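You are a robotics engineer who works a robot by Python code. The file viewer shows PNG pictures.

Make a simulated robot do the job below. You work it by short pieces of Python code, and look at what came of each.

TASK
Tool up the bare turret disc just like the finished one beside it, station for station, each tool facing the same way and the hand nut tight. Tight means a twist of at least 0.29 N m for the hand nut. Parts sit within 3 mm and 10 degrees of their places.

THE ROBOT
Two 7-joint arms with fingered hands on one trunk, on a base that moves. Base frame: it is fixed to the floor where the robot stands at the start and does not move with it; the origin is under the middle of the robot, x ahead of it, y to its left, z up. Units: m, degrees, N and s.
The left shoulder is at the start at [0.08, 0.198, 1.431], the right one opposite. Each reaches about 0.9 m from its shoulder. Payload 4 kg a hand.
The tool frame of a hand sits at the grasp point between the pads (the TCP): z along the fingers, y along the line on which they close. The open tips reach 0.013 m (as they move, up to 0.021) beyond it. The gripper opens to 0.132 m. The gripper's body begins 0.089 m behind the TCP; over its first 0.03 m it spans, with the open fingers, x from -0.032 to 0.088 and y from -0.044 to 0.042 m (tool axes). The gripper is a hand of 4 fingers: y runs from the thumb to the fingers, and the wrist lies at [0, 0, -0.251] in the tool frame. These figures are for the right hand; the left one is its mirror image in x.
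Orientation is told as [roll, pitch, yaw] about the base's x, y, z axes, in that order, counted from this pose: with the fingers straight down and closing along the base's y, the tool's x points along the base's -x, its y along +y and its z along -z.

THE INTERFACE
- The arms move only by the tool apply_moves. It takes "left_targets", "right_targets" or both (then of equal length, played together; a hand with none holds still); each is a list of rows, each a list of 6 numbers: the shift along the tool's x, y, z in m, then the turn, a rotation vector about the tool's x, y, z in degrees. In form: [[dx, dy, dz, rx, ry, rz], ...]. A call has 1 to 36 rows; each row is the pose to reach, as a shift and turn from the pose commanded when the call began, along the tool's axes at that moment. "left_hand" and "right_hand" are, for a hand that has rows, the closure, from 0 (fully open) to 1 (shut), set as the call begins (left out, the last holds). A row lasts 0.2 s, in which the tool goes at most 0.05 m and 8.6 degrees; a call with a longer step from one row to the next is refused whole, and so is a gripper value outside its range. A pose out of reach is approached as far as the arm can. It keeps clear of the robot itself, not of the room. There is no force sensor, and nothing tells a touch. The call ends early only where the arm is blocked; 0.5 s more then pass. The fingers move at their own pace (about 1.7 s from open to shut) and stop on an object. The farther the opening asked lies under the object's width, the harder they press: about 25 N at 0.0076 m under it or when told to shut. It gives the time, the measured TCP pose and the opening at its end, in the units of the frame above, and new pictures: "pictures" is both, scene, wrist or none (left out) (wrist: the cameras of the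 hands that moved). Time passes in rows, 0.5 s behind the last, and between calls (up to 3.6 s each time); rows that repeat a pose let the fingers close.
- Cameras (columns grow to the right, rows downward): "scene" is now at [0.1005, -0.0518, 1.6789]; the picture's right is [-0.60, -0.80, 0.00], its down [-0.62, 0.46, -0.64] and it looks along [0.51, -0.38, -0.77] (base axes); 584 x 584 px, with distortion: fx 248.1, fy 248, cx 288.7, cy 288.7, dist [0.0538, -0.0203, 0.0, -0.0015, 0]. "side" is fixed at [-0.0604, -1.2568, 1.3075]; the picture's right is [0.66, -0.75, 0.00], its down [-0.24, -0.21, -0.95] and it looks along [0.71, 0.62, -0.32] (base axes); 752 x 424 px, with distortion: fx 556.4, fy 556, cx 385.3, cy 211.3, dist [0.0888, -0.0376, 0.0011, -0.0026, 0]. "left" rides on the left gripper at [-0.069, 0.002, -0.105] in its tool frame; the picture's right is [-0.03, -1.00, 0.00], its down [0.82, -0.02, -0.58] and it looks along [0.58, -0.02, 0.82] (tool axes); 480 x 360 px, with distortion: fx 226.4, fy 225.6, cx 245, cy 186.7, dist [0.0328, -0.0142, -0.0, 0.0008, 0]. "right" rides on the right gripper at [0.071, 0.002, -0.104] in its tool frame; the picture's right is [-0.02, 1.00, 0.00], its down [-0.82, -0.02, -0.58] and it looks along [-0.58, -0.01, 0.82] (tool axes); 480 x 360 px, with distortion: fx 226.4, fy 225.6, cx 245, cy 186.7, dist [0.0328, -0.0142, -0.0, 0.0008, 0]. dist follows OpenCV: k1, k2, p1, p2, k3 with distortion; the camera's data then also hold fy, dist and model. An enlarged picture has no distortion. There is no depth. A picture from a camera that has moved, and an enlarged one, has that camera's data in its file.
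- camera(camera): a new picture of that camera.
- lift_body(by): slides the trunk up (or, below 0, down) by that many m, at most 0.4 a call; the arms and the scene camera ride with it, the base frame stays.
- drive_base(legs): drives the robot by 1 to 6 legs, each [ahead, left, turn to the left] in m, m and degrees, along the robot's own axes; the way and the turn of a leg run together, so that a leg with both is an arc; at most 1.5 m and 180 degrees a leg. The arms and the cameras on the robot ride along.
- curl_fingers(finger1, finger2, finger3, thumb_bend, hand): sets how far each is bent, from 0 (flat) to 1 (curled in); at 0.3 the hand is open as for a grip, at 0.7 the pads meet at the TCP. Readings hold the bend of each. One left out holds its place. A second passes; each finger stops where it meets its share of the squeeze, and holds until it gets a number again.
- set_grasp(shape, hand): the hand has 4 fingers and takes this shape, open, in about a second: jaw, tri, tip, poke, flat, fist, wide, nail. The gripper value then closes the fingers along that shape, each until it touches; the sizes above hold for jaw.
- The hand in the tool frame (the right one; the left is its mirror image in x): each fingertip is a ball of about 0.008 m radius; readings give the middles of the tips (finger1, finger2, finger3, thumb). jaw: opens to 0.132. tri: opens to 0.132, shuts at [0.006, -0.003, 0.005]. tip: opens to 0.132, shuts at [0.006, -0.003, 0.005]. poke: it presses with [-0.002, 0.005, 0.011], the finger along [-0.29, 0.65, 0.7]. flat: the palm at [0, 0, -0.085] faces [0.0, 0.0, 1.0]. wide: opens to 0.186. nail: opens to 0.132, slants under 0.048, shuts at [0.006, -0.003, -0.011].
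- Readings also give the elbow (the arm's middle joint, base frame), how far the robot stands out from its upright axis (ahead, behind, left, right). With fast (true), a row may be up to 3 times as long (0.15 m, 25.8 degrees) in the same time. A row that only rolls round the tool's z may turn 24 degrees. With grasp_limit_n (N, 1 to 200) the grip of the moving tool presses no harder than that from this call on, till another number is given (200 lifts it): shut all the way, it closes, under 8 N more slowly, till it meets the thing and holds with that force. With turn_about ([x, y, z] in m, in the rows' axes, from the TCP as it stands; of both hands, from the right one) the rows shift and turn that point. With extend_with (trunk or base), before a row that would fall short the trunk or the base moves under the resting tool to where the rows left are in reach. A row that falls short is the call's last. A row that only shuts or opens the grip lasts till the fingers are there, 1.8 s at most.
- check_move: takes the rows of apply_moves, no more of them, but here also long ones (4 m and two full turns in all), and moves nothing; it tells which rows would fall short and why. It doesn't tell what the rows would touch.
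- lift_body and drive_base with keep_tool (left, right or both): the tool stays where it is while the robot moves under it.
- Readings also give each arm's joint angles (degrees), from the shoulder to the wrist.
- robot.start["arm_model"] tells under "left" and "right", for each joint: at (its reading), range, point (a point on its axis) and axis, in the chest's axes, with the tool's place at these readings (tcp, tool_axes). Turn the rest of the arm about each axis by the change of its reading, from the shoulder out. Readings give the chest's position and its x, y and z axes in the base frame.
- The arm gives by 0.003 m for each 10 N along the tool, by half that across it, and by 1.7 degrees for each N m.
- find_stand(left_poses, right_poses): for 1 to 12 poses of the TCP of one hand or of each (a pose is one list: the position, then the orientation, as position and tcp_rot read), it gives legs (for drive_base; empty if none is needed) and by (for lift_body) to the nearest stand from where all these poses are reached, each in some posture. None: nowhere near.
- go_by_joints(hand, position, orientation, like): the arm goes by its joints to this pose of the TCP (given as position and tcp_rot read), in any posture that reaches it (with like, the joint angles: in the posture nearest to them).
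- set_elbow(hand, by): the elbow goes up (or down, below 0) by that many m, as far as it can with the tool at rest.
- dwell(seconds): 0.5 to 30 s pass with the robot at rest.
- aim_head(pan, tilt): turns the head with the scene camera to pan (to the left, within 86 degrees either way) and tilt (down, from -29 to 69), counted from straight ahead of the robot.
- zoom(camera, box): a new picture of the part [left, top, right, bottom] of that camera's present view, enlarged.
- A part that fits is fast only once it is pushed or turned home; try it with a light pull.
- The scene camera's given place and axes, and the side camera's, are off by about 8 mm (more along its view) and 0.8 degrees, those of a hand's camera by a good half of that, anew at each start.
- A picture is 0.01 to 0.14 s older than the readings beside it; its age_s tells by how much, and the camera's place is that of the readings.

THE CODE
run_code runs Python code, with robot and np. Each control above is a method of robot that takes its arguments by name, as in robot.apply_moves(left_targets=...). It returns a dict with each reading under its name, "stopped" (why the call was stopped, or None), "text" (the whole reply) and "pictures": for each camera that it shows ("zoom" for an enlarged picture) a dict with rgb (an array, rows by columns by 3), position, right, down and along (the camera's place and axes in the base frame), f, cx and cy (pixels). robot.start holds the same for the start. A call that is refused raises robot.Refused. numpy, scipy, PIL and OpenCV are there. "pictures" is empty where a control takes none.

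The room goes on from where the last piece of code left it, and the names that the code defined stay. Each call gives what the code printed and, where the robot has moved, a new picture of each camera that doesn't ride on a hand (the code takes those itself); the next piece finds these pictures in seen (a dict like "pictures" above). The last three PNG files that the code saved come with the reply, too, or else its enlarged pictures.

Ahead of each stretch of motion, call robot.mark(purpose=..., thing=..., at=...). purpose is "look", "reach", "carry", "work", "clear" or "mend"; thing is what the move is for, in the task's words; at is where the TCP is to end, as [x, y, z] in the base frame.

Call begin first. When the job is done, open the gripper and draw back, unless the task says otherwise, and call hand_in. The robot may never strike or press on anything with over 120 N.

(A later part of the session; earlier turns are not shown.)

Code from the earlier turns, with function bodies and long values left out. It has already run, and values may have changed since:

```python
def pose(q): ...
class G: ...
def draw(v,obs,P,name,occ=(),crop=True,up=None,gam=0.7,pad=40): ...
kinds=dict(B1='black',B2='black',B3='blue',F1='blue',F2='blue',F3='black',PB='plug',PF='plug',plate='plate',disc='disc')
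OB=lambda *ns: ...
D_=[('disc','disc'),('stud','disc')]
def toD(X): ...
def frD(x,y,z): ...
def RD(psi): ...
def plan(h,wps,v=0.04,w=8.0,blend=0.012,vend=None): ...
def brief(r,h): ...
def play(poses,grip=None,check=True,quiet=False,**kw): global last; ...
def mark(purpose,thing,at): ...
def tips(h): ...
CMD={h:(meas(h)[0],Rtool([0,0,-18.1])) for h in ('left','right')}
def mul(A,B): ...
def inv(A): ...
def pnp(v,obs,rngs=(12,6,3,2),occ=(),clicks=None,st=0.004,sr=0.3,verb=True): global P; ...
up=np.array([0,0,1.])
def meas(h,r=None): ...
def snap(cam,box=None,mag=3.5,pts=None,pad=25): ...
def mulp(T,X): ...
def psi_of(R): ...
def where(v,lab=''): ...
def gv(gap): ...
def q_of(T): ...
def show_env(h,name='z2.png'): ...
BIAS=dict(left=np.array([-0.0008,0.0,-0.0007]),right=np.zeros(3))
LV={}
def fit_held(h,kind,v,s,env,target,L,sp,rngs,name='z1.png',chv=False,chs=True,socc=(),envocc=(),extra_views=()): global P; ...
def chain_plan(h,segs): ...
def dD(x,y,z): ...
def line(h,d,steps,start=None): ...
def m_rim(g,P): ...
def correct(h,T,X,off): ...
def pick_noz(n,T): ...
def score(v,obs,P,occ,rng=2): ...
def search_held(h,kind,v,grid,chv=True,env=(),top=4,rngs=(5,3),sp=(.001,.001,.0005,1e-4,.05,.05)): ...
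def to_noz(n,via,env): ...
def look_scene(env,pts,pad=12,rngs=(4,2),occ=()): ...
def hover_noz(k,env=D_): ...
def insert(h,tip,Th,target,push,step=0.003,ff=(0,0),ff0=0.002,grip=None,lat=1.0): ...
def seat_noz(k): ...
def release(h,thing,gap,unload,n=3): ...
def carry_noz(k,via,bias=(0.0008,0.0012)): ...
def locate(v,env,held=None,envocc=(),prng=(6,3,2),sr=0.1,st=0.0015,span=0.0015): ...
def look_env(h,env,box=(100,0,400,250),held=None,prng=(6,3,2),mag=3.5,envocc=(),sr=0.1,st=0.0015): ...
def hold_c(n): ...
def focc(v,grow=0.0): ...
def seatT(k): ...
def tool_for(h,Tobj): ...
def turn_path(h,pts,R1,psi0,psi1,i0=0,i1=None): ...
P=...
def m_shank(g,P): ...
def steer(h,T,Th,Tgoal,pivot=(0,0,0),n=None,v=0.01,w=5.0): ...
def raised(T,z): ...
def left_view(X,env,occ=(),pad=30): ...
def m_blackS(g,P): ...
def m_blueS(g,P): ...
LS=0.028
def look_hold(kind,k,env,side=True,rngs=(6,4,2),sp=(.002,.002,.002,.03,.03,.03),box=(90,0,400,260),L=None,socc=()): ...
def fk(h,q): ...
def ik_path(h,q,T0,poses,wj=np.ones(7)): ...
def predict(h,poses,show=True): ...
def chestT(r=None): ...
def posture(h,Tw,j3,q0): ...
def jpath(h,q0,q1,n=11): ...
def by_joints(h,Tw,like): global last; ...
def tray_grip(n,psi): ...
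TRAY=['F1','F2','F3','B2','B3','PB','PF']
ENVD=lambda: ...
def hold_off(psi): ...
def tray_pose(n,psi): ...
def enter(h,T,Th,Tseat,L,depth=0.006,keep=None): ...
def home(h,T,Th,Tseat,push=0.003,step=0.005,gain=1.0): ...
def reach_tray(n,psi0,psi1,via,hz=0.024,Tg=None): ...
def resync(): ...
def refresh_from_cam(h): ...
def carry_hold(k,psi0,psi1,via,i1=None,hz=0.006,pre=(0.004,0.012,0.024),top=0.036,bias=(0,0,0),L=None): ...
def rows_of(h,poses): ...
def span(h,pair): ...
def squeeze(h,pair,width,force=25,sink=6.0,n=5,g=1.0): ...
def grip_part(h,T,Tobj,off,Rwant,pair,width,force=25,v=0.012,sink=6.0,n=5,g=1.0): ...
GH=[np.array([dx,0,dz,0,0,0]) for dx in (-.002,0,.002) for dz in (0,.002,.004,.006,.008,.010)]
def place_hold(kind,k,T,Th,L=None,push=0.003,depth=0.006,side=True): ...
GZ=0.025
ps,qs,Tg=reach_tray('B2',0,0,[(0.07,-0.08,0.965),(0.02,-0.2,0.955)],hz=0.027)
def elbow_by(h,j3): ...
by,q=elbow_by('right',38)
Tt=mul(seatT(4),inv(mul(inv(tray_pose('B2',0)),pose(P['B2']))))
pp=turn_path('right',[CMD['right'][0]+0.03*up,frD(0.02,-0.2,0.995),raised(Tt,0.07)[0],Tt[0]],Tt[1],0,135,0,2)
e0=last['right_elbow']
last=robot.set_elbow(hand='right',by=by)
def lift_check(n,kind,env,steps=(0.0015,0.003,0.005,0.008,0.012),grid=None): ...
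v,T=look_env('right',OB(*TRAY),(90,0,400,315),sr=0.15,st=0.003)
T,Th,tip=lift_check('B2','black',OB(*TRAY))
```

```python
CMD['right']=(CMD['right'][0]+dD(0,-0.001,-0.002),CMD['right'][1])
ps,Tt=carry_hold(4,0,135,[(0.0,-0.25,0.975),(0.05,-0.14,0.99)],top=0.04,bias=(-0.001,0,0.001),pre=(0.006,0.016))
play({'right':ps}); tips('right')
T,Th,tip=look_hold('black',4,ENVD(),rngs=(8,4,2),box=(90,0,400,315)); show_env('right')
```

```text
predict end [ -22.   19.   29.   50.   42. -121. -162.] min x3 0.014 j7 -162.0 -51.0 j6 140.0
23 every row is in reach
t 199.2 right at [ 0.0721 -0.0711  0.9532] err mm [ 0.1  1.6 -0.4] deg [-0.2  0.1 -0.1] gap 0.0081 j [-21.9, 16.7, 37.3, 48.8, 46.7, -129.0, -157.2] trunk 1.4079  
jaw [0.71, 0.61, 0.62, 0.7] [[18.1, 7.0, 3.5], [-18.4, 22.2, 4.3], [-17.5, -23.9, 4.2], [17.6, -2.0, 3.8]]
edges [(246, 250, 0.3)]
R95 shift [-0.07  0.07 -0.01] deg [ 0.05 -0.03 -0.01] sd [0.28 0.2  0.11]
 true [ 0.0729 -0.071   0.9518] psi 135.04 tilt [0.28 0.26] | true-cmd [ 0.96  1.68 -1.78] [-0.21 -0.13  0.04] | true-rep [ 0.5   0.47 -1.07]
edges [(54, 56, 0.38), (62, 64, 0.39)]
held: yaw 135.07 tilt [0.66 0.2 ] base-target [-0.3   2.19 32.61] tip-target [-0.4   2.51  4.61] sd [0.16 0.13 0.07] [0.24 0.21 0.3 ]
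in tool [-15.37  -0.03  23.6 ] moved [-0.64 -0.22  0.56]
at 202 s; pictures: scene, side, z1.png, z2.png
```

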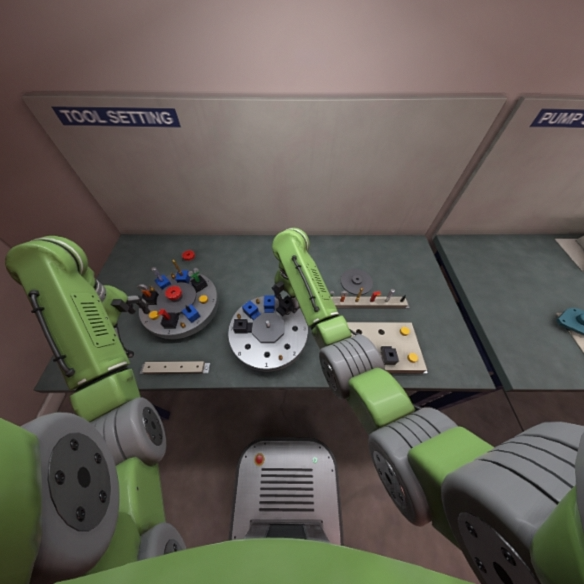

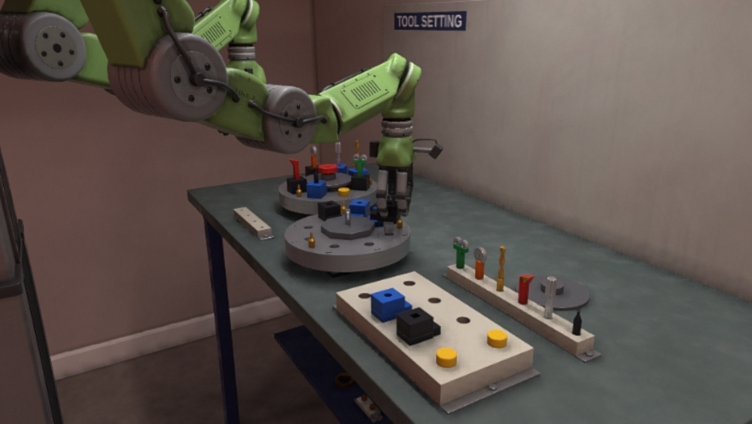

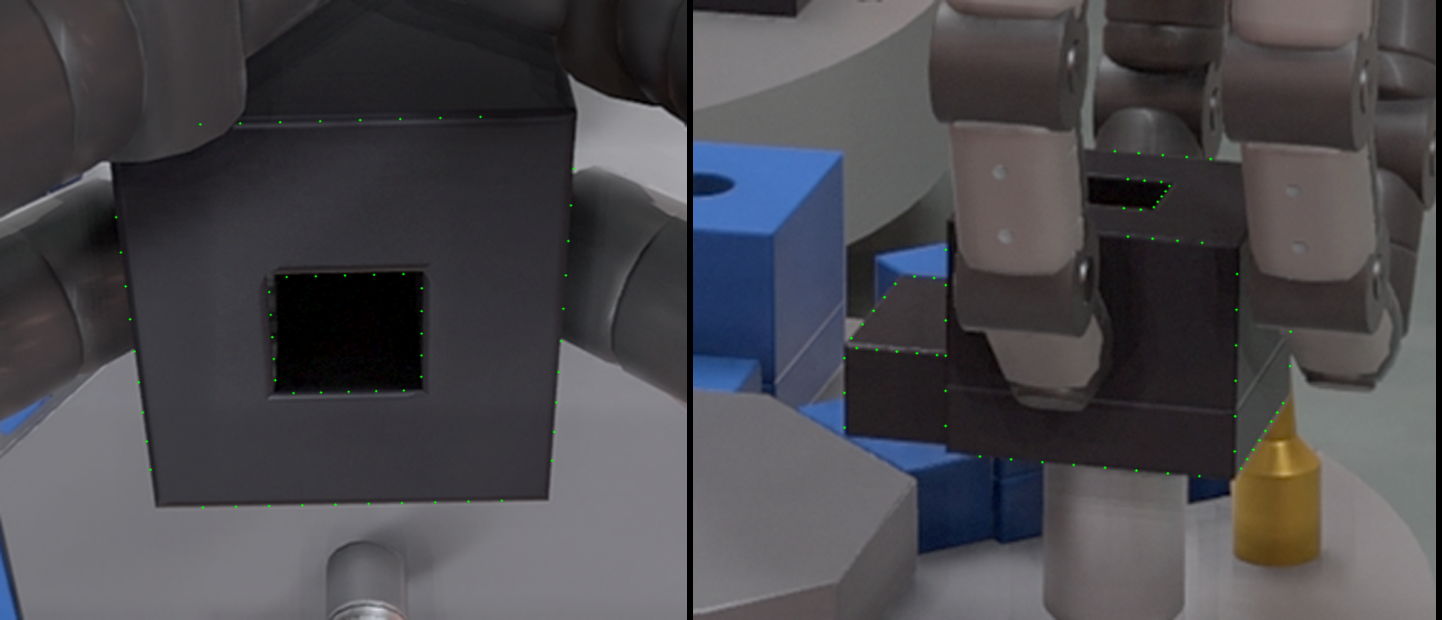

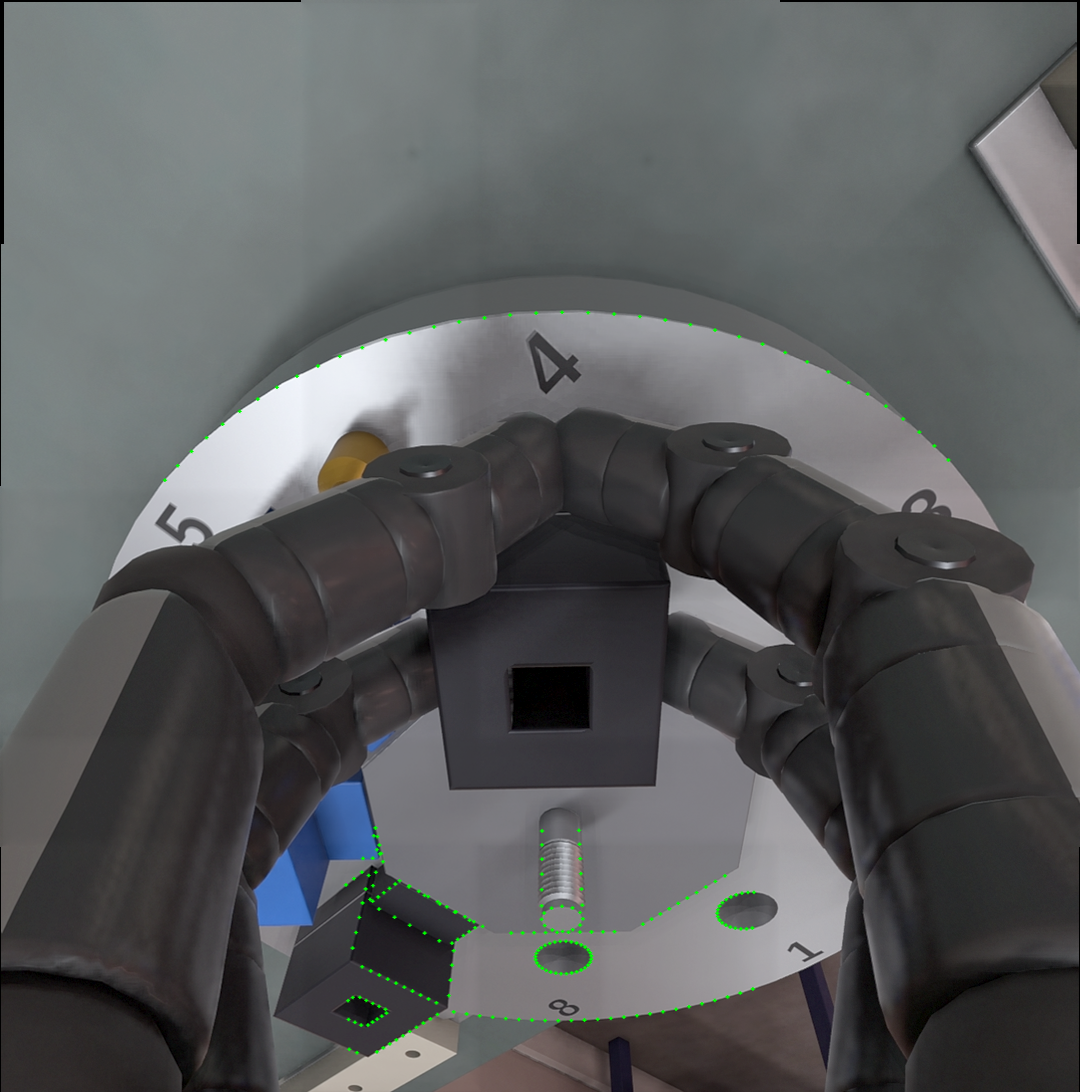

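```python
T,Th,tip=place_hold('black',4,T,Th)
```

```text
t 205.3 right at [ 0.0728 -0.0738  0.9432] err mm [0.7 0.8 0.1] deg [-0.  0.  0.] gap 0.0081 j [-21.9, 16.9, 35.6, 49.0, 44.7, -126.8, -158.7] trunk 1.4079  
edges [(238, 241, 0.25)]
R97 shift [-0.17 -0.01  0.05] deg [ 0.05 -0.07 -0.02] sd [0.26 0.17 0.11]
 true [ 0.0732 -0.0735  0.9413] psi 135.03 tilt [-0.17 -0.01] | true-cmd [ 1.1   1.12 -1.79] [ 0.   -0.19  0.11] | true-rep [ 1.85  0.66 -2.09]
edges [(52, 56, 0.37), (63, 64, 0.36)]
held: yaw 135.16 tilt [0.6  0.03] base-target [ 0.15 -0.26 21.93] tip-target [ 0.14  0.03 -6.07] sd [0.17 0.14 0.07] [0.26 0.22 0.31]
in tool [-15.54  -0.18  23.69] moved [-0.16 -0.15  0.08]
t 211.5 right at [ 0.0746 -0.0732  0.9205] err mm [2.6 1.2 2.3] deg [-0.1 -0.1 -0.2] gap 0.0081 j [-21.8, 17.8, 32.1, 48.6, 41.8, -121.8, -161.6] trunk 1.4067  
edges [(163, 169, 0.28)]
R99 shift [ 0.2   0.08 -0.01] deg [-0.04  0.08 -0.03] sd [0.22 0.19 0.13]
 true [ 0.0729 -0.0734  0.9193] psi 134.90 tilt [-0.13  0.02] | true-cmd [0.95 0.97 1.06] [ 0.04 -0.16 -0.02] | true-rep [ 0.87  0.42 -2.01]
edges [(54, 57, 0.33), (63, 63, 0.27)]
held: yaw 134.97 tilt [-0.21 -0.18] base-target [-0.03 -0.23  0.09] tip-target [  0.05  -0.34 -27.91] sd [0.17 0.13 0.07] [0.22 0.21 0.31]
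in tool [-15.37  -0.17  23.47] moved [ 0.16  0.01 -0.22]
at 214 s; pictures: scene, side, z1.png
```

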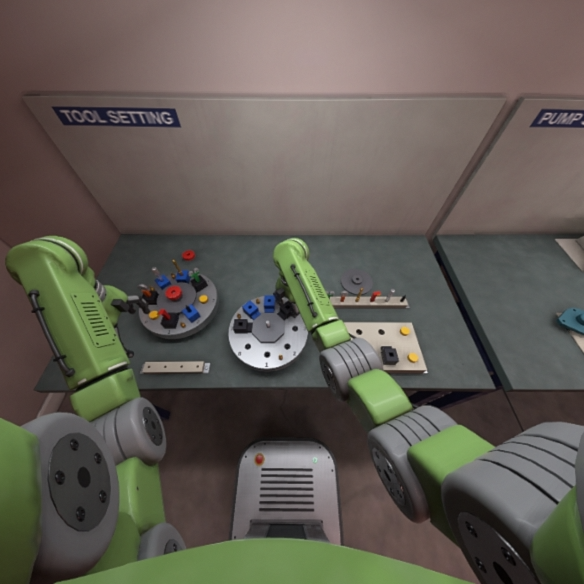

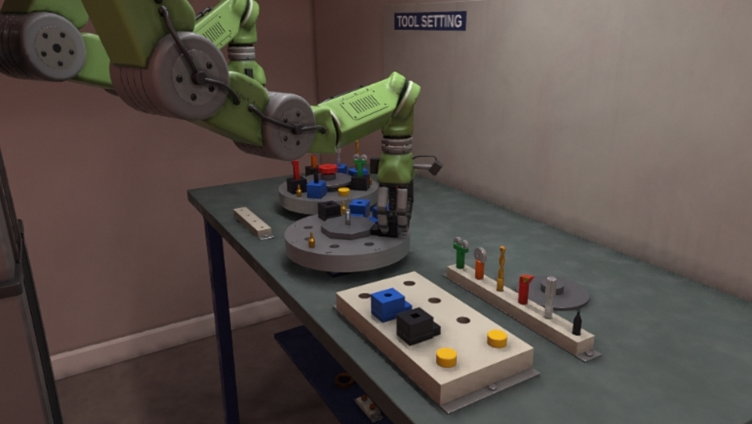

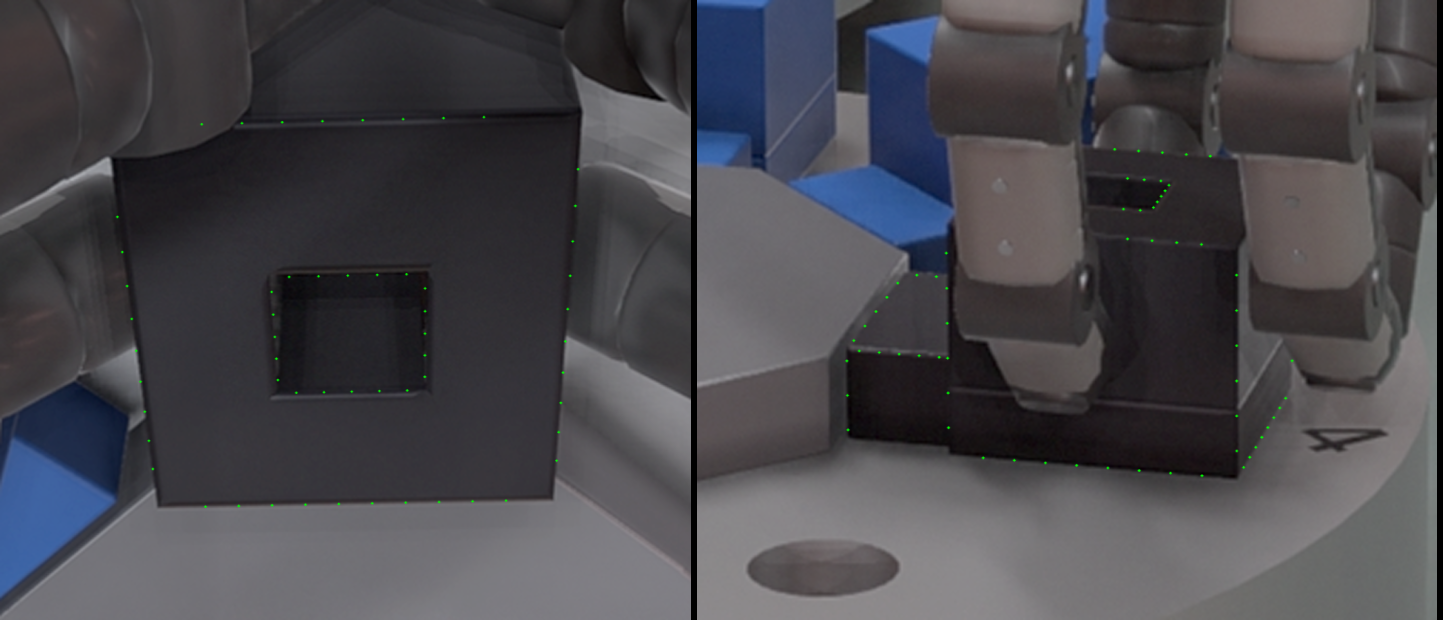

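```python
P['S4']=q_of(seatT(4)); kinds['S4']='black'; PLACED=OB('S7','S6','S5','S4')
release('right','tool holder',0.040,(0,0,0.002),n=4); tips('right')
print(toD(CMD['right'][0]), psi_of(CMD['right'][1]))
print({k:v for k,v in last.items() if k not in('pictures','text')})
```

```text
t 215.9 right at [ 0.0719 -0.0757  0.9226] err mm [-0.1 -1.3  2.4] deg [-0.   0.  -0.2] gap 0.0407 j [-21.6, 17.7, 32.4, 48.6, 42.2, -122.4, -161.6] trunk 1.4077  
jaw [0.58, 0.58, 0.58, 0.57] [[17.7, 28.3, 5.2], [-17.6, 28.3, 5.3], [-17.9, -28.0, 5.2], [18.1, -28.1, 5.2]]
[ 0.072  -0.0744  0.9202] 134.92070265840226
{'stopped': None, 'time': 215.9, 'left_position': [0.7138, -0.1537, 1.0767], 'left_tcp_rot': [-0.1, -0.3, 72.4], 'left_finger_gap': 0.0992, 'left_shape': 'tip', 'left_bend': [0.4, 0.4, 0.4, 0.41], 'left_fingertips': [[-0.0183, 0.0568, 0.0053], [0.0177, 0.0576, 0.0053], [0.0182, -0.0568, 0.0058], [-0.0197, -0.058, 0.0056]], 'left_joint angles': [31.7, -33.8, 96.4, 54.6, 109.9, 159.3, -101.2], 'left_elbow': [0.43, -0.2218, 1.2238], 'right_position': [0.7472, -0.5827, 0.9259], 'right_tcp_rot': [0.2, 0.0, 117.2], 'right_finger_gap': 0.0407, 'right_shape': 'jaw', 'right_bend': [0.58, 0.58, 0.58, 0.57], 'right_fingertips': [[0.0177, 0.0283, 0.0052], [-0.0176, 0.0283, 0.0053], [-0.0179, -0.028, 0.0052], [0.0181, -0.0281, 0.0052]], 'right_joint angles': [-21.6, 17.7, 32.4, 48.6, 42.2, -122.4, -161.6], 'right_elbow': [0.4382, -0.5999, 1.1669], "right joints allow a turn about the tool's z of": [340.0, -10.0], 'trunk travel left (down, up)': [-0.817, 0.023], 'robot x, y, heading': [0.2192, -0.3994, -17.9], 'stands out': [0.63, 0.275, 0.483, 0.285], 'chest position': [0.2259, -0.4009, 1.4077], 'chest axes': [[0.9504, -0.311, -0.0022], [0.311, 0.9504, -0.0009], [0.0023, 0.0002, 1.0]], 'head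 pan, tilt': [0.0, 55.1]}
at 216 s; pictures: scene, side
```

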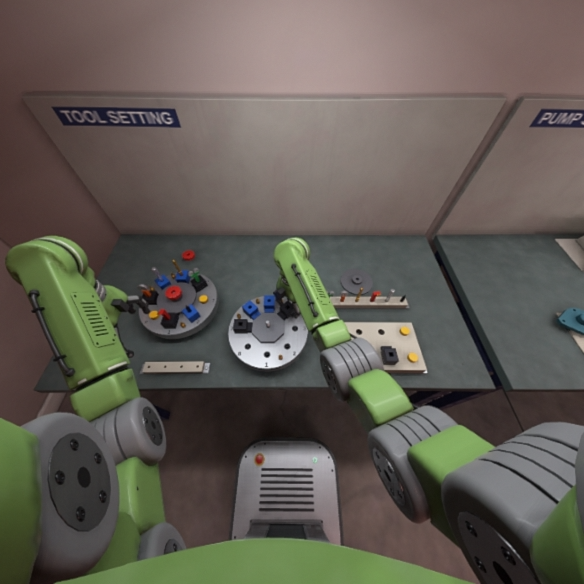

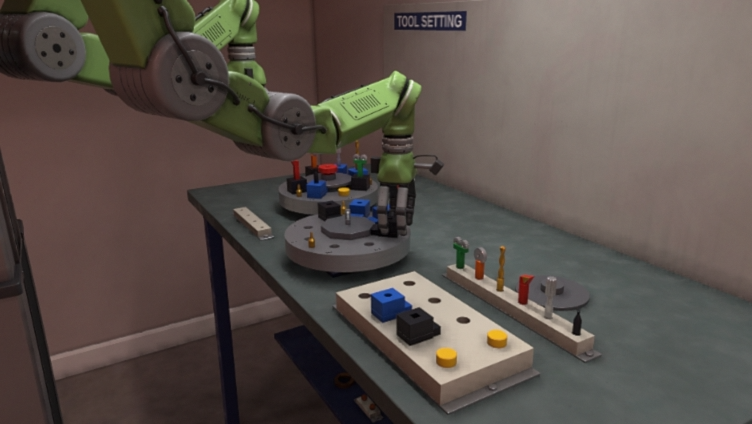

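```python
Tg=tray_pose('F2',0); print(toD(Tg[0]))
Tg5=(Tg[0]+dD(0.05,0,0),Tg[1])
ps,qs,_=reach_tray('F2',135,0,[(0.055,-0.13,0.975)],hz=0.034,Tg=Tg5)
print(len(ps)); print(np.array([toD(p[0]) for p in ps]).round(3)); print(qs.round(0)[::3])
print(GZ,LS,TRAY, last['right_shape'])
```

```text
[-0.1054 -0.305   0.8961]
predict end [   7.  -33.   73.   62.   45. -127.  -53.] min x3 -0.015 j7 -161.0 -51.0 j6 137.0
every row is in reach
22
[[ 0.072 -0.074  0.926]
 [ 0.072 -0.074  0.938]
 [ 0.072 -0.076  0.953]
 [ 0.068 -0.089  0.961]
 [ 0.063 -0.103  0.966]
 [ 0.059 -0.117  0.971]
 [ 0.054 -0.131  0.975]
 [ 0.046 -0.145  0.973]
 [ 0.037 -0.158  0.972]
 [ 0.029 -0.171  0.97 ]
 [ 0.021 -0.184  0.969]
 [ 0.012 -0.197  0.967]
 [ 0.004 -0.211  0.966]
 [-0.004 -0.224  0.964]
 [-0.013 -0.237  0.963]
 [-0.021 -0.25   0.961]
 [-0.029 -0.263  0.96 ]
 [-0.038 -0.277  0.958]
 [-0.046 -0.29   0.957]
 [-0.054 -0.302  0.954]
 [-0.055 -0.305  0.938]
 [-0.055 -0.305  0.93 ]]
[[ -22.   17.   33.   49.   43. -124. -161.]
 [ -20.   13.   42.   50.   48. -132. -149.]
 [ -16.    4.   52.   51.   51. -136. -127.]
 [ -12.   -6.   60.   53.   52. -137. -107.]
 [  -7.  -16.   67.   56.   51. -136.  -89.]
 [  -2.  -24.   72.   58.   50. -135.  -72.]
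 [   5.  -32.   76.   61.   49. -133.  -56.]
 [   7.  -33.   73.   62.   45. -127.  -53.]]
0.025 0.028 ['F2', 'F3', 'PB', 'PF'] jaw
at 216 s; pictures: scene, side
```

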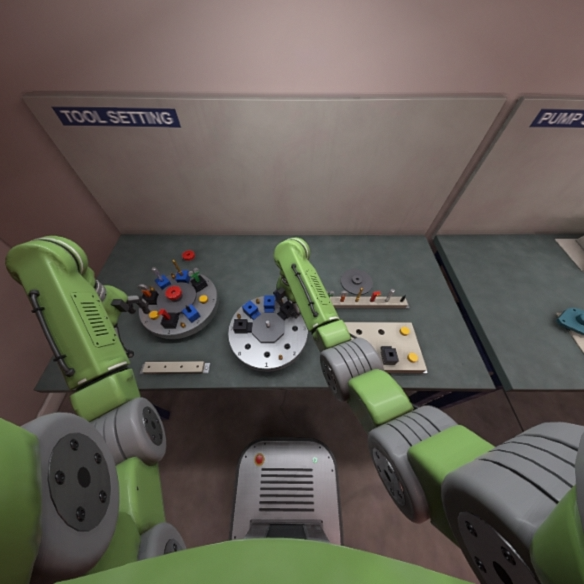

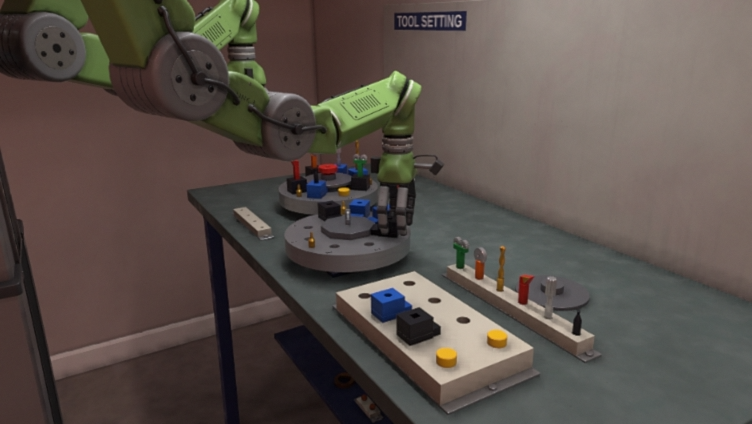

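```python
Tg8=(Tg[0]+dD(0.08,0,0),Tg[1])
ps,qs,_=reach_tray('F2',135,0,[(0.06,-0.13,0.975)],hz=0.04,Tg=Tg8)
mark('reach','tool holder',Tg[0])
play({'right':ps[:3]},check=False,quiet=True) if False else None
play({'right':ps},{'right':gv(0.048)})
r=robot.drive_base(legs=[[-0.08,0,0]]); last=r; print(r['stopped'],r['robot x, y, heading'],r['right_joint angles'],r['chest position'])
for h in ('left','right'): CMD[h]=meas(h); print(h,toD(CMD[h][0]),psi_of(CMD[h][1]))
```

```text
predict end [   7.  -25.   71.   56.   45. -127.  -52.] min x3 0.004 j7 -161.0 -50.0 j6 136.0
every row is in reach
t 220.7 right at [-0.026  -0.3068  0.9369] err mm [-0.6 -1.8  0.9] deg [-0.1 -0.1 -0.2] gap 0.0483 j [6.7, -26.3, 73.2, 54.3, 44.6, -125.9, -52.8] trunk 1.4077  
None [0.1454, -0.3784, -18.1] [6.7, -26.3, 73.2, 54.3, 44.6, -125.8, -52.8] [0.142, -0.3741, 1.4073]
left [-0.1749  0.3251  1.0758] 89.91964666670448
right [-0.1098 -0.3064  0.9387] -0.07901917259870596
at 222 s; pictures: scene, side
```

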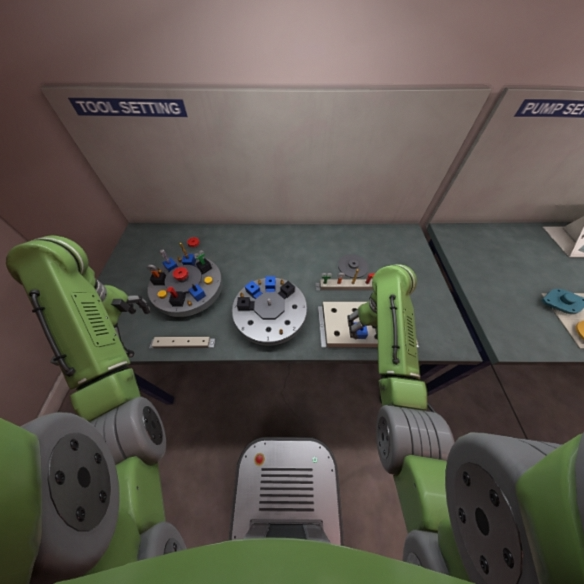

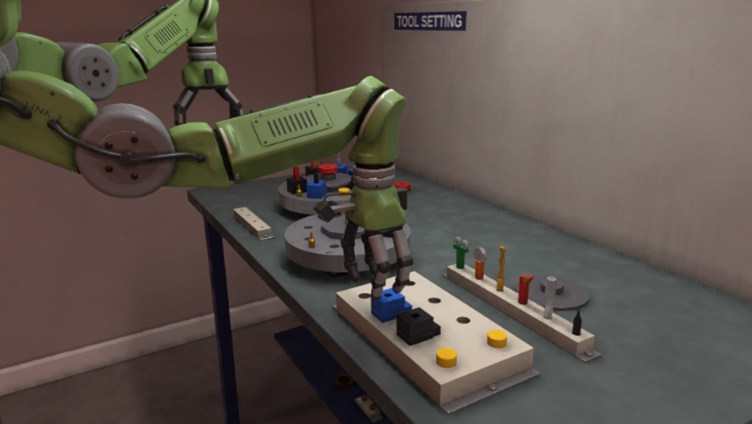

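```python
print(BIAS)
for h in ('left','right'): refresh_from_cam(h); print(h,toD(CMD[h][0]))
env=OB('F2','F3','PB','PF')
v=snap('right',[60,0,480,300],3.0)
pnp(v,env,rngs=(20,12,6,3,2),occ=focc(v,0.001),st=0.006,sr=0.2); T=where(v); LV['right']=v
draw(v,env,P,'z1.png',occ=focc(v),crop=False);
```

```text
{'left': array([ 0.0003,  0.0002, -0.0002]), 'right': array([ 0.0001,  0.0002, -0.0015])}
left [-0.175   0.3243  1.075 ]
right [-0.1118 -0.3066  0.9387]
edges [(100, 100, 0.24)]
R101 shift mm [-0.71  1.23 -0.28] deg [-0.02 -0.02 -0.09] sd [0.33 0.42 0.26] [0.14 0.11 0.05]
 true [-0.1125 -0.3055  0.9384] psi -0.03 tilt [-0.04 -0.43] | true-cmd [-0.66  1.16 -0.26] [-0.07 -0.02  0.06] | true-rep [-0.66  1.16 -0.26]
at 222 s; pictures: z1.png
```

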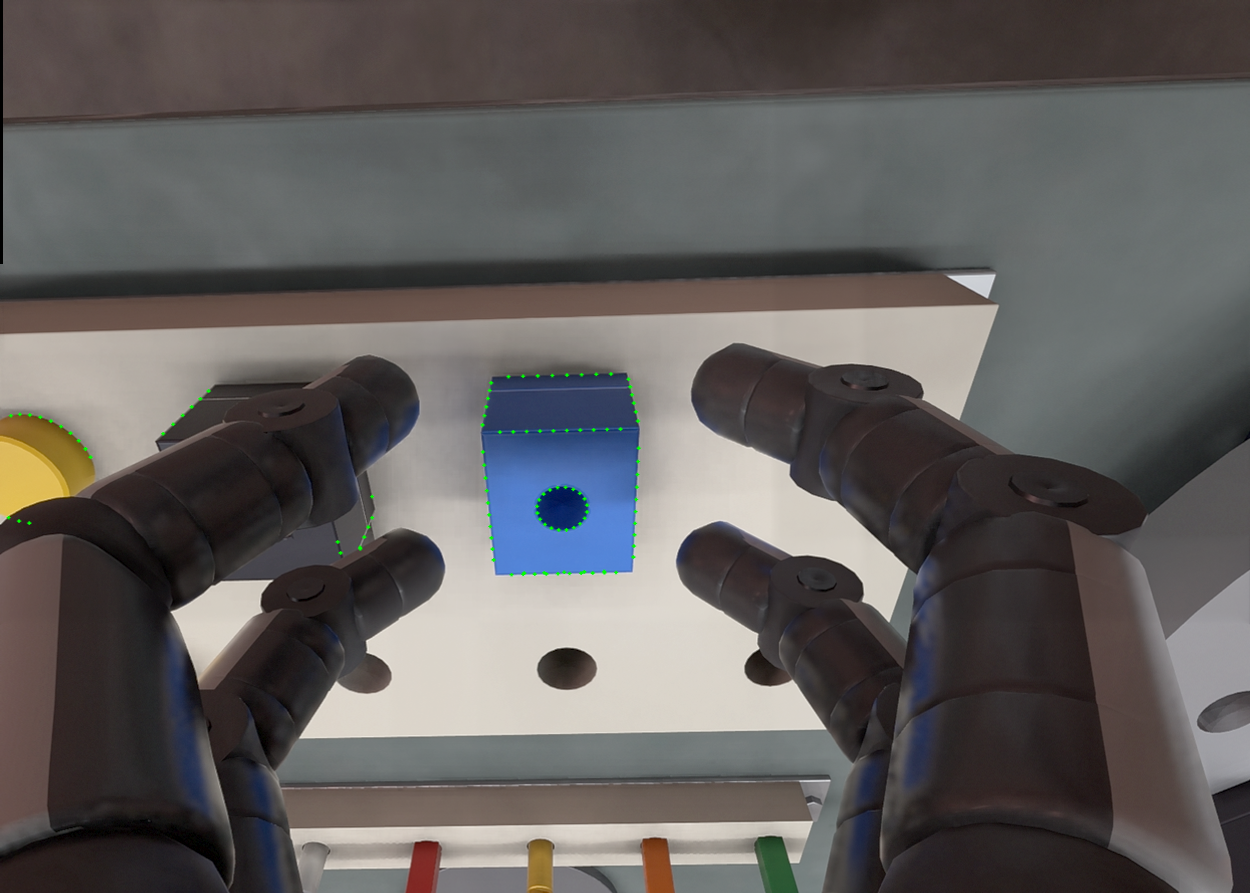

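```python
mark('reach','tool holder',Tg[0])
grip_part('right',T,pose(P['F2']),hold_off(0),RD(0),'far',36,v=0.015,n=6)
mark('carry','tool holder',tool_for('right',seatT(2))[0])
T,Th,tip=lift_check('F2','blue',OB('F3','PB','PF'))
```

```text
t 223.7 right at [-0.1017 -0.3054  0.8943] err mm [ 3.   0.7 -2. ] deg [ 0.1  0.2 -0. ] gap 0.0483 j [6.5, -21.7, 65.6, 51.9, 40.1, -118.2, -57.1] trunk 1.4069  
t 226.9 right at [-0.1016 -0.3056  0.8929] err mm [ 3.8 -0.7 -3.1] deg [ 0.2  0.3 -0.1] gap 0.01 j [6.6, -21.7, 65.4, 51.9, 40.0, -118.1, -57.3] trunk 1.4084  
jaw [0.71, 0.61, 0.62, 0.72] [[18.6, 5.8, 4.5], [-18.0, 23.4, 5.3], [-18.9, -21.8, 5.6], [18.3, -4.2, 4.1]]
span 29.2 of 36.0
t 228.3 right at [-0.1013 -0.3054  0.9045] err mm [ 4.1 -0.4 -3.5] deg [ 0.2  0.5 -0.1] gap 0.0101 j [6.5, -22.4, 67.3, 52.0, 41.1, -120.2, -56.0] trunk 1.4084  
jaw [0.72, 0.61, 0.62, 0.72] [[18.6, 5.8, 4.5], [-17.4, 23.5, 4.2], [-17.7, -22.4, 4.3], [18.3, -4.2, 4.1]]
edges [(14, 14, 0.15)]
R102 shift [ 0.13 -0.19 -0.51] deg [-0.03 -0.    0.01] sd [0.55 0.28 0.73]
 true [-0.1004 -0.3069  0.9012] psi -0.01 tilt [0.12 0.39] | true-cmd [ 5.03 -1.91 -6.85] [ 0.12  0.39 -0.01] | true-rep [ 0.9  -0.09 -2.96]
scores [44.4, 44.4, 44.3, 26.4]
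edges [(52, 52, 0.24), (14, 38, 0.82)]
held: yaw 0.05 tilt [ 0.03 -1.38] base-target [ 1.3  -1.3   8.21] tip-target [  1.98  -1.28 -19.78] sd [0.22 0.23 0.14] [0.29 0.43 0.27]
in tool [-11.92   0.57  21.86] moved [ 0.1   0.03 -0.13]
at 231 s; pictures: scene, side, z1.png
```

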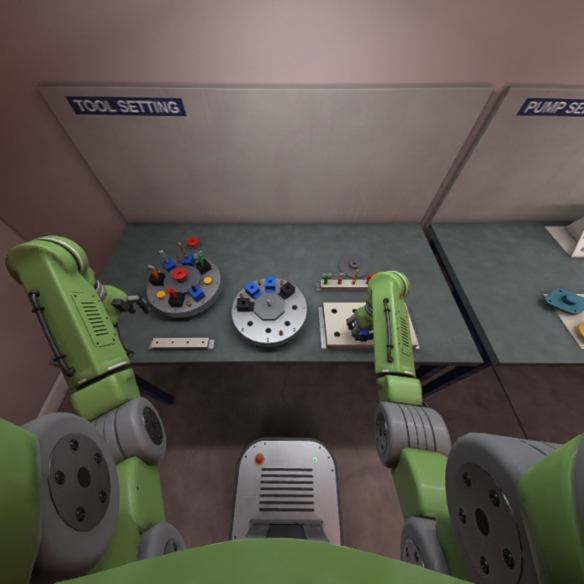

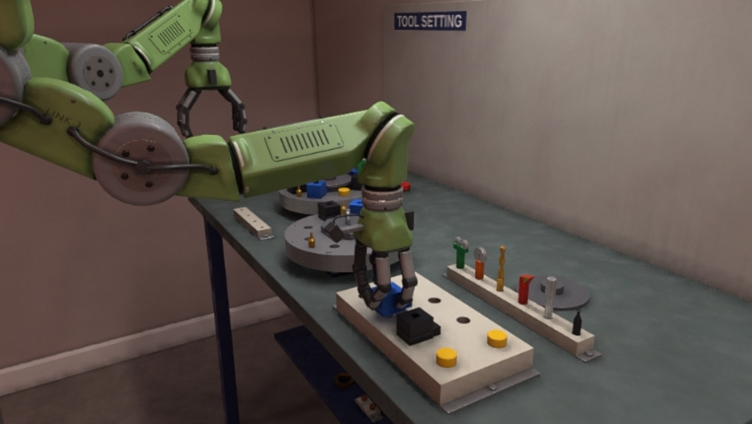

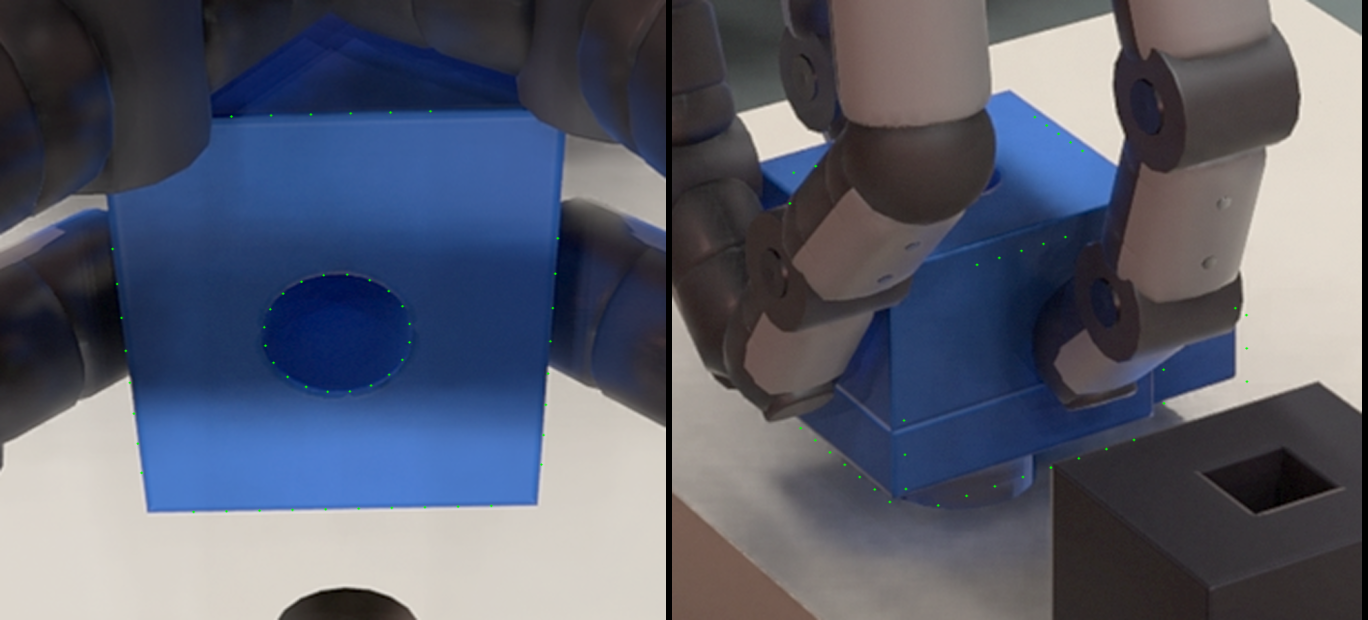

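```python
CMD['right']=T if False else CMD['right']
# believed commanded pose: take the measured offset into account for the long move
print(toD(CMD['right'][0]),toD(meas('right')[0]))
CMD['right']=(0.5*(meas('right')[0]+T[0])+dD(0,0.0005,0.001),CMD['right'][1])
ps,Tt=carry_hold(2,0,45,[(-0.092,-0.22,0.975)],pre=(0.006,0.014,0.024),top=0.042,hz=0.008)
print(np.array([toD(p[0]) for p in ps]).round(3))
mark('carry','tool holder',Tt[0])
play({'right':ps}); tips('right')
T,Th,tip=look_hold('blue',2,ENVD())
show_env('right')
```

```text
[-0.1054 -0.305   0.9081] [-0.1013 -0.3054  0.9045]
predict end [ -25.   -1.   56.   41.   41. -121.  -69.] min x3 0.007 j7 -69.0 -51.0 j6 136.0
13 every row is in reach
[[-0.101 -0.306  0.91 ]
 [-0.101 -0.306  0.918]
 [-0.101 -0.306  0.928]
 [-0.101 -0.303  0.943]
 [-0.097 -0.273  0.957]
 [-0.094 -0.238  0.969]
 [-0.09  -0.203  0.977]
 [-0.084 -0.168  0.981]
 [-0.079 -0.132  0.985]
 [-0.074 -0.096  0.989]
 [-0.07  -0.071  0.981]
 [-0.07  -0.071  0.961]
 [-0.07  -0.071  0.954]]
t 236.0 right at [-0.0693 -0.0705  0.956 ] err mm [0.4 0.1 2. ] deg [-0.1  0.4 -0.1] gap 0.01 j [-25.1, -2.7, 64.7, 38.5, 45.3, -128.2, -64.5] trunk 1.4078  
jaw [0.72, 0.61, 0.62, 0.72] [[18.6, 5.8, 4.5], [-17.4, 23.5, 4.2], [-17.7, -22.4, 4.3], [18.3, -4.2, 4.1]]
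edges [(74, 81, 0.27)]
R104 shift [-0.03 -0.02 -0.03] deg [-0.02  0.02 -0.08] sd [0.45 0.4  0.16]
 true [-0.0687 -0.0708  0.9559] psi 45.04 tilt [-1.35  1.54] | true-cmd [ 1.03 -0.21  1.95] [-0.16  0.23  0.11] | true-rep [ 0.1  -0.41 -0.39]
edges [(52, 52, 0.28), (50, 53, 0.22)]
held: yaw 45.10 tilt [ 2.12 -1.7 ] base-target [ 1.63  0.51 37.3 ] tip-target [2.46 1.55 9.33] sd [0.13 0.18 0.09] [0.23 0.3  0.2 ]
in tool [-12.99   0.62  22.42] moved [-1.06  0.05  0.56]
at 236 s; pictures: scene, side, z1.png, z2.png
```

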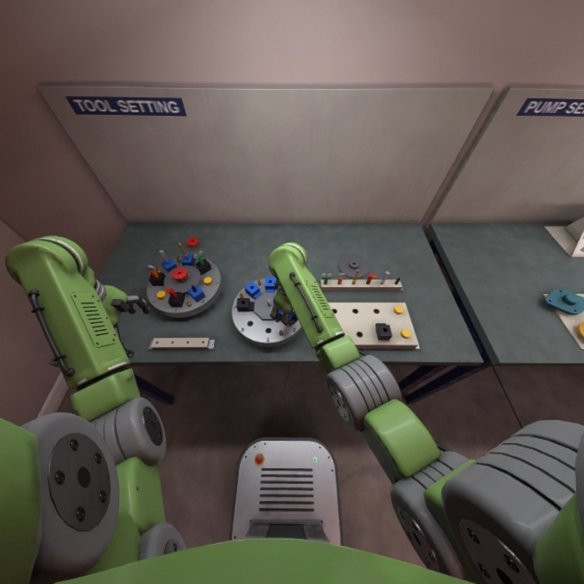

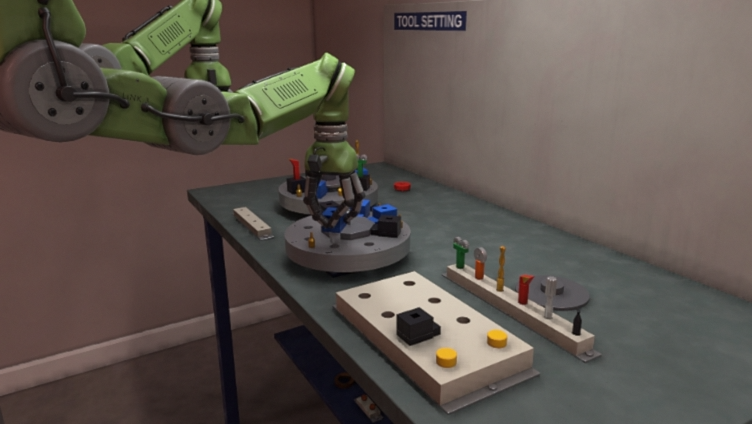

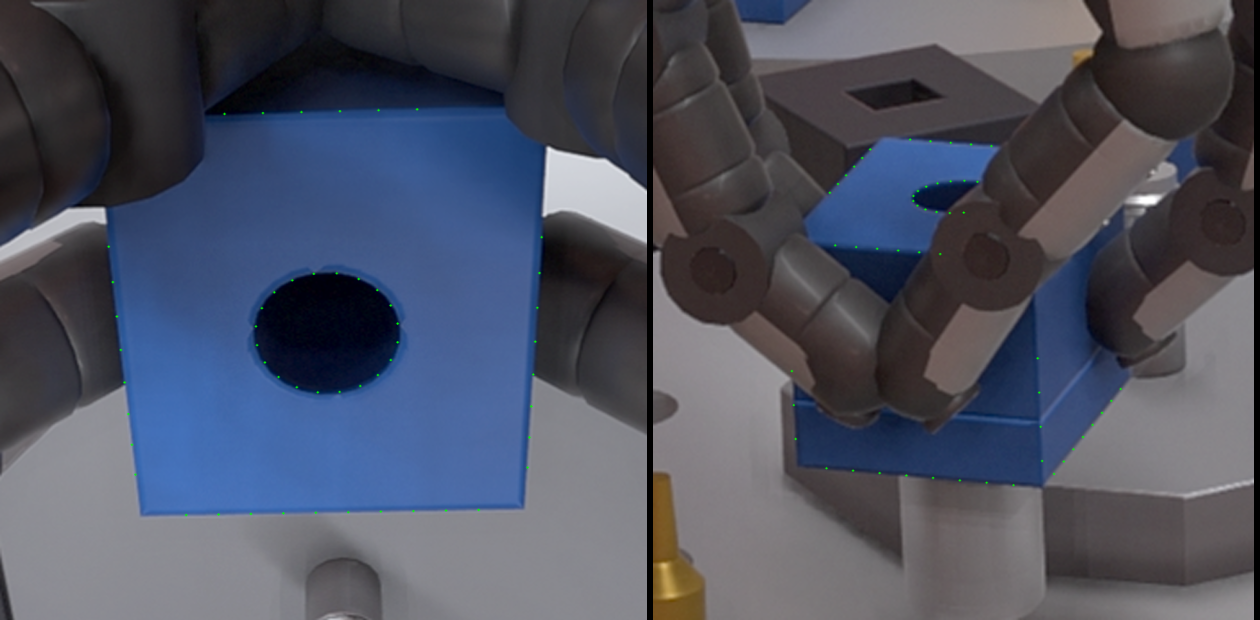

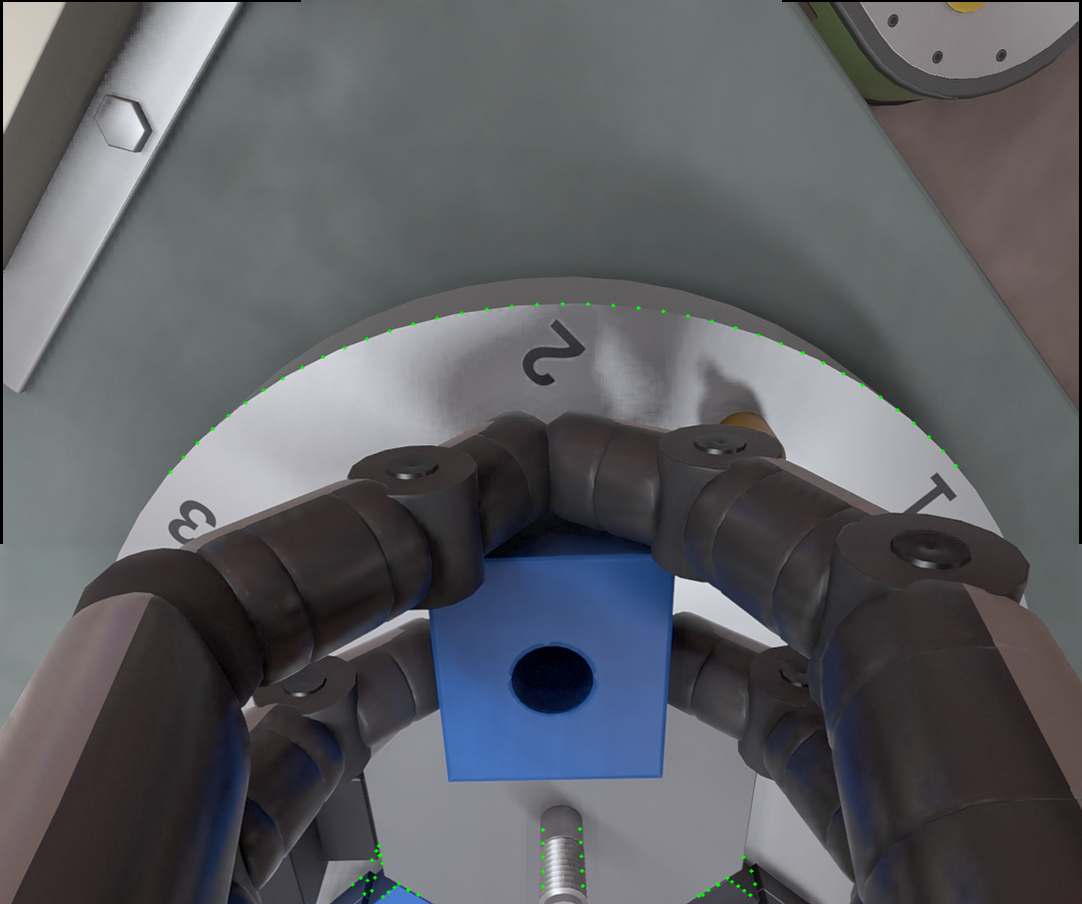

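```python
T,Th,tip=look_hold('blue',2,ENVD(),box=(90,0,400,315))
T,Th,tip=place_hold('blue',2,T,Th)
```

```text
edges [(418, 426, 0.47)]
R106 shift [-0.1   0.27  0.05] deg [ 0.06 -0.1   0.08] sd [0.27 0.22 0.1 ]
 true [-0.0689 -0.0705  0.9559] psi 44.85 tilt [-1.41  1.59] | true-cmd [0.85 0.12 1.97] [-0.22  0.28 -0.09] | true-rep [-0.08 -0.07 -0.37]
edges [(52, 52, 0.34), (50, 53, 0.19)]
held: yaw 44.92 tilt [ 1.99 -2.13] base-target [ 1.81  0.82 37.17] tip-target [2.85 1.79 9.21] sd [0.12 0.18 0.09] [0.24 0.31 0.21]
in tool [-13.25   0.39  22.54] moved [-0.27 -0.23  0.12]
t 237.6 right at [-0.0693 -0.0691  0.943 ] err mm [1.4 1.6 3.6] deg [ 0.2  0.2 -0.2] gap 0.01 j [-25.6, 0.7, 61.6, 35.4, 44.5, -127.8, -64.4] trunk 1.4083  
edges [(223, 233, 0.44)]
R108 shift [-0.03  0.14 -0.01] deg [ 0.04 -0.02  0.04] sd [0.28 0.23 0.11]
 true [-0.0694 -0.0697  0.9417] psi 44.87 tilt [-2.95  3.79] | true-cmd [1.31 0.95 2.38] [ 0.23  0.35 -0.15] | true-rep [-0.57 -0.16  0.01]
edges [(52, 52, 0.28), (49, 53, 0.28)]
held: yaw 45.03 tilt [0.05 0.25] base-target [ 0.41  0.83 22.51] tip-target [ 0.29  0.85 -5.49] sd [0.12 0.18 0.09] [0.24 0.31 0.21]
in tool [-13.11   0.28  22.51] moved [ 0.14 -0.11 -0.02]
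t 239.2 right at [-0.0687 -0.0707  0.9207] err mm [2.4 0.8 6.8] deg [ 0.3  0.2 -0.3] gap 0.01 j [-25.5, 1.3, 57.7, 36.1, 41.7, -123.3, -67.2] trunk 1.407  
edges [(121, 132, 0.24)]
R110 shift [-0.29 -0.09 -0.15] deg [-0.14 -0.02 -0.12] sd [0.31 0.2  0.12]
 true [-0.0697 -0.0703  0.9188] psi 44.92 tilt [-2.84  3.4 ] | true-cmd [1.42 1.17 5.02] [ 0.33 -0.03 -0.1 ] | true-rep [ 0.47 -0.43 -0.06]
edges [(52, 52, 0.32), (50, 53, 0.23)]
held: yaw 44.98 tilt [ 0.23 -0.5 ] base-target [0.34 0.13 0.24] tip-target [  0.58   0.25 -27.76] sd [0.12 0.18 0.09] [0.24 0.3  0.21]
in tool [-13.03   0.12  21.98] moved [ 0.08 -0.15 -0.54]
at 239 s; pictures: scene, side, z1.png
```

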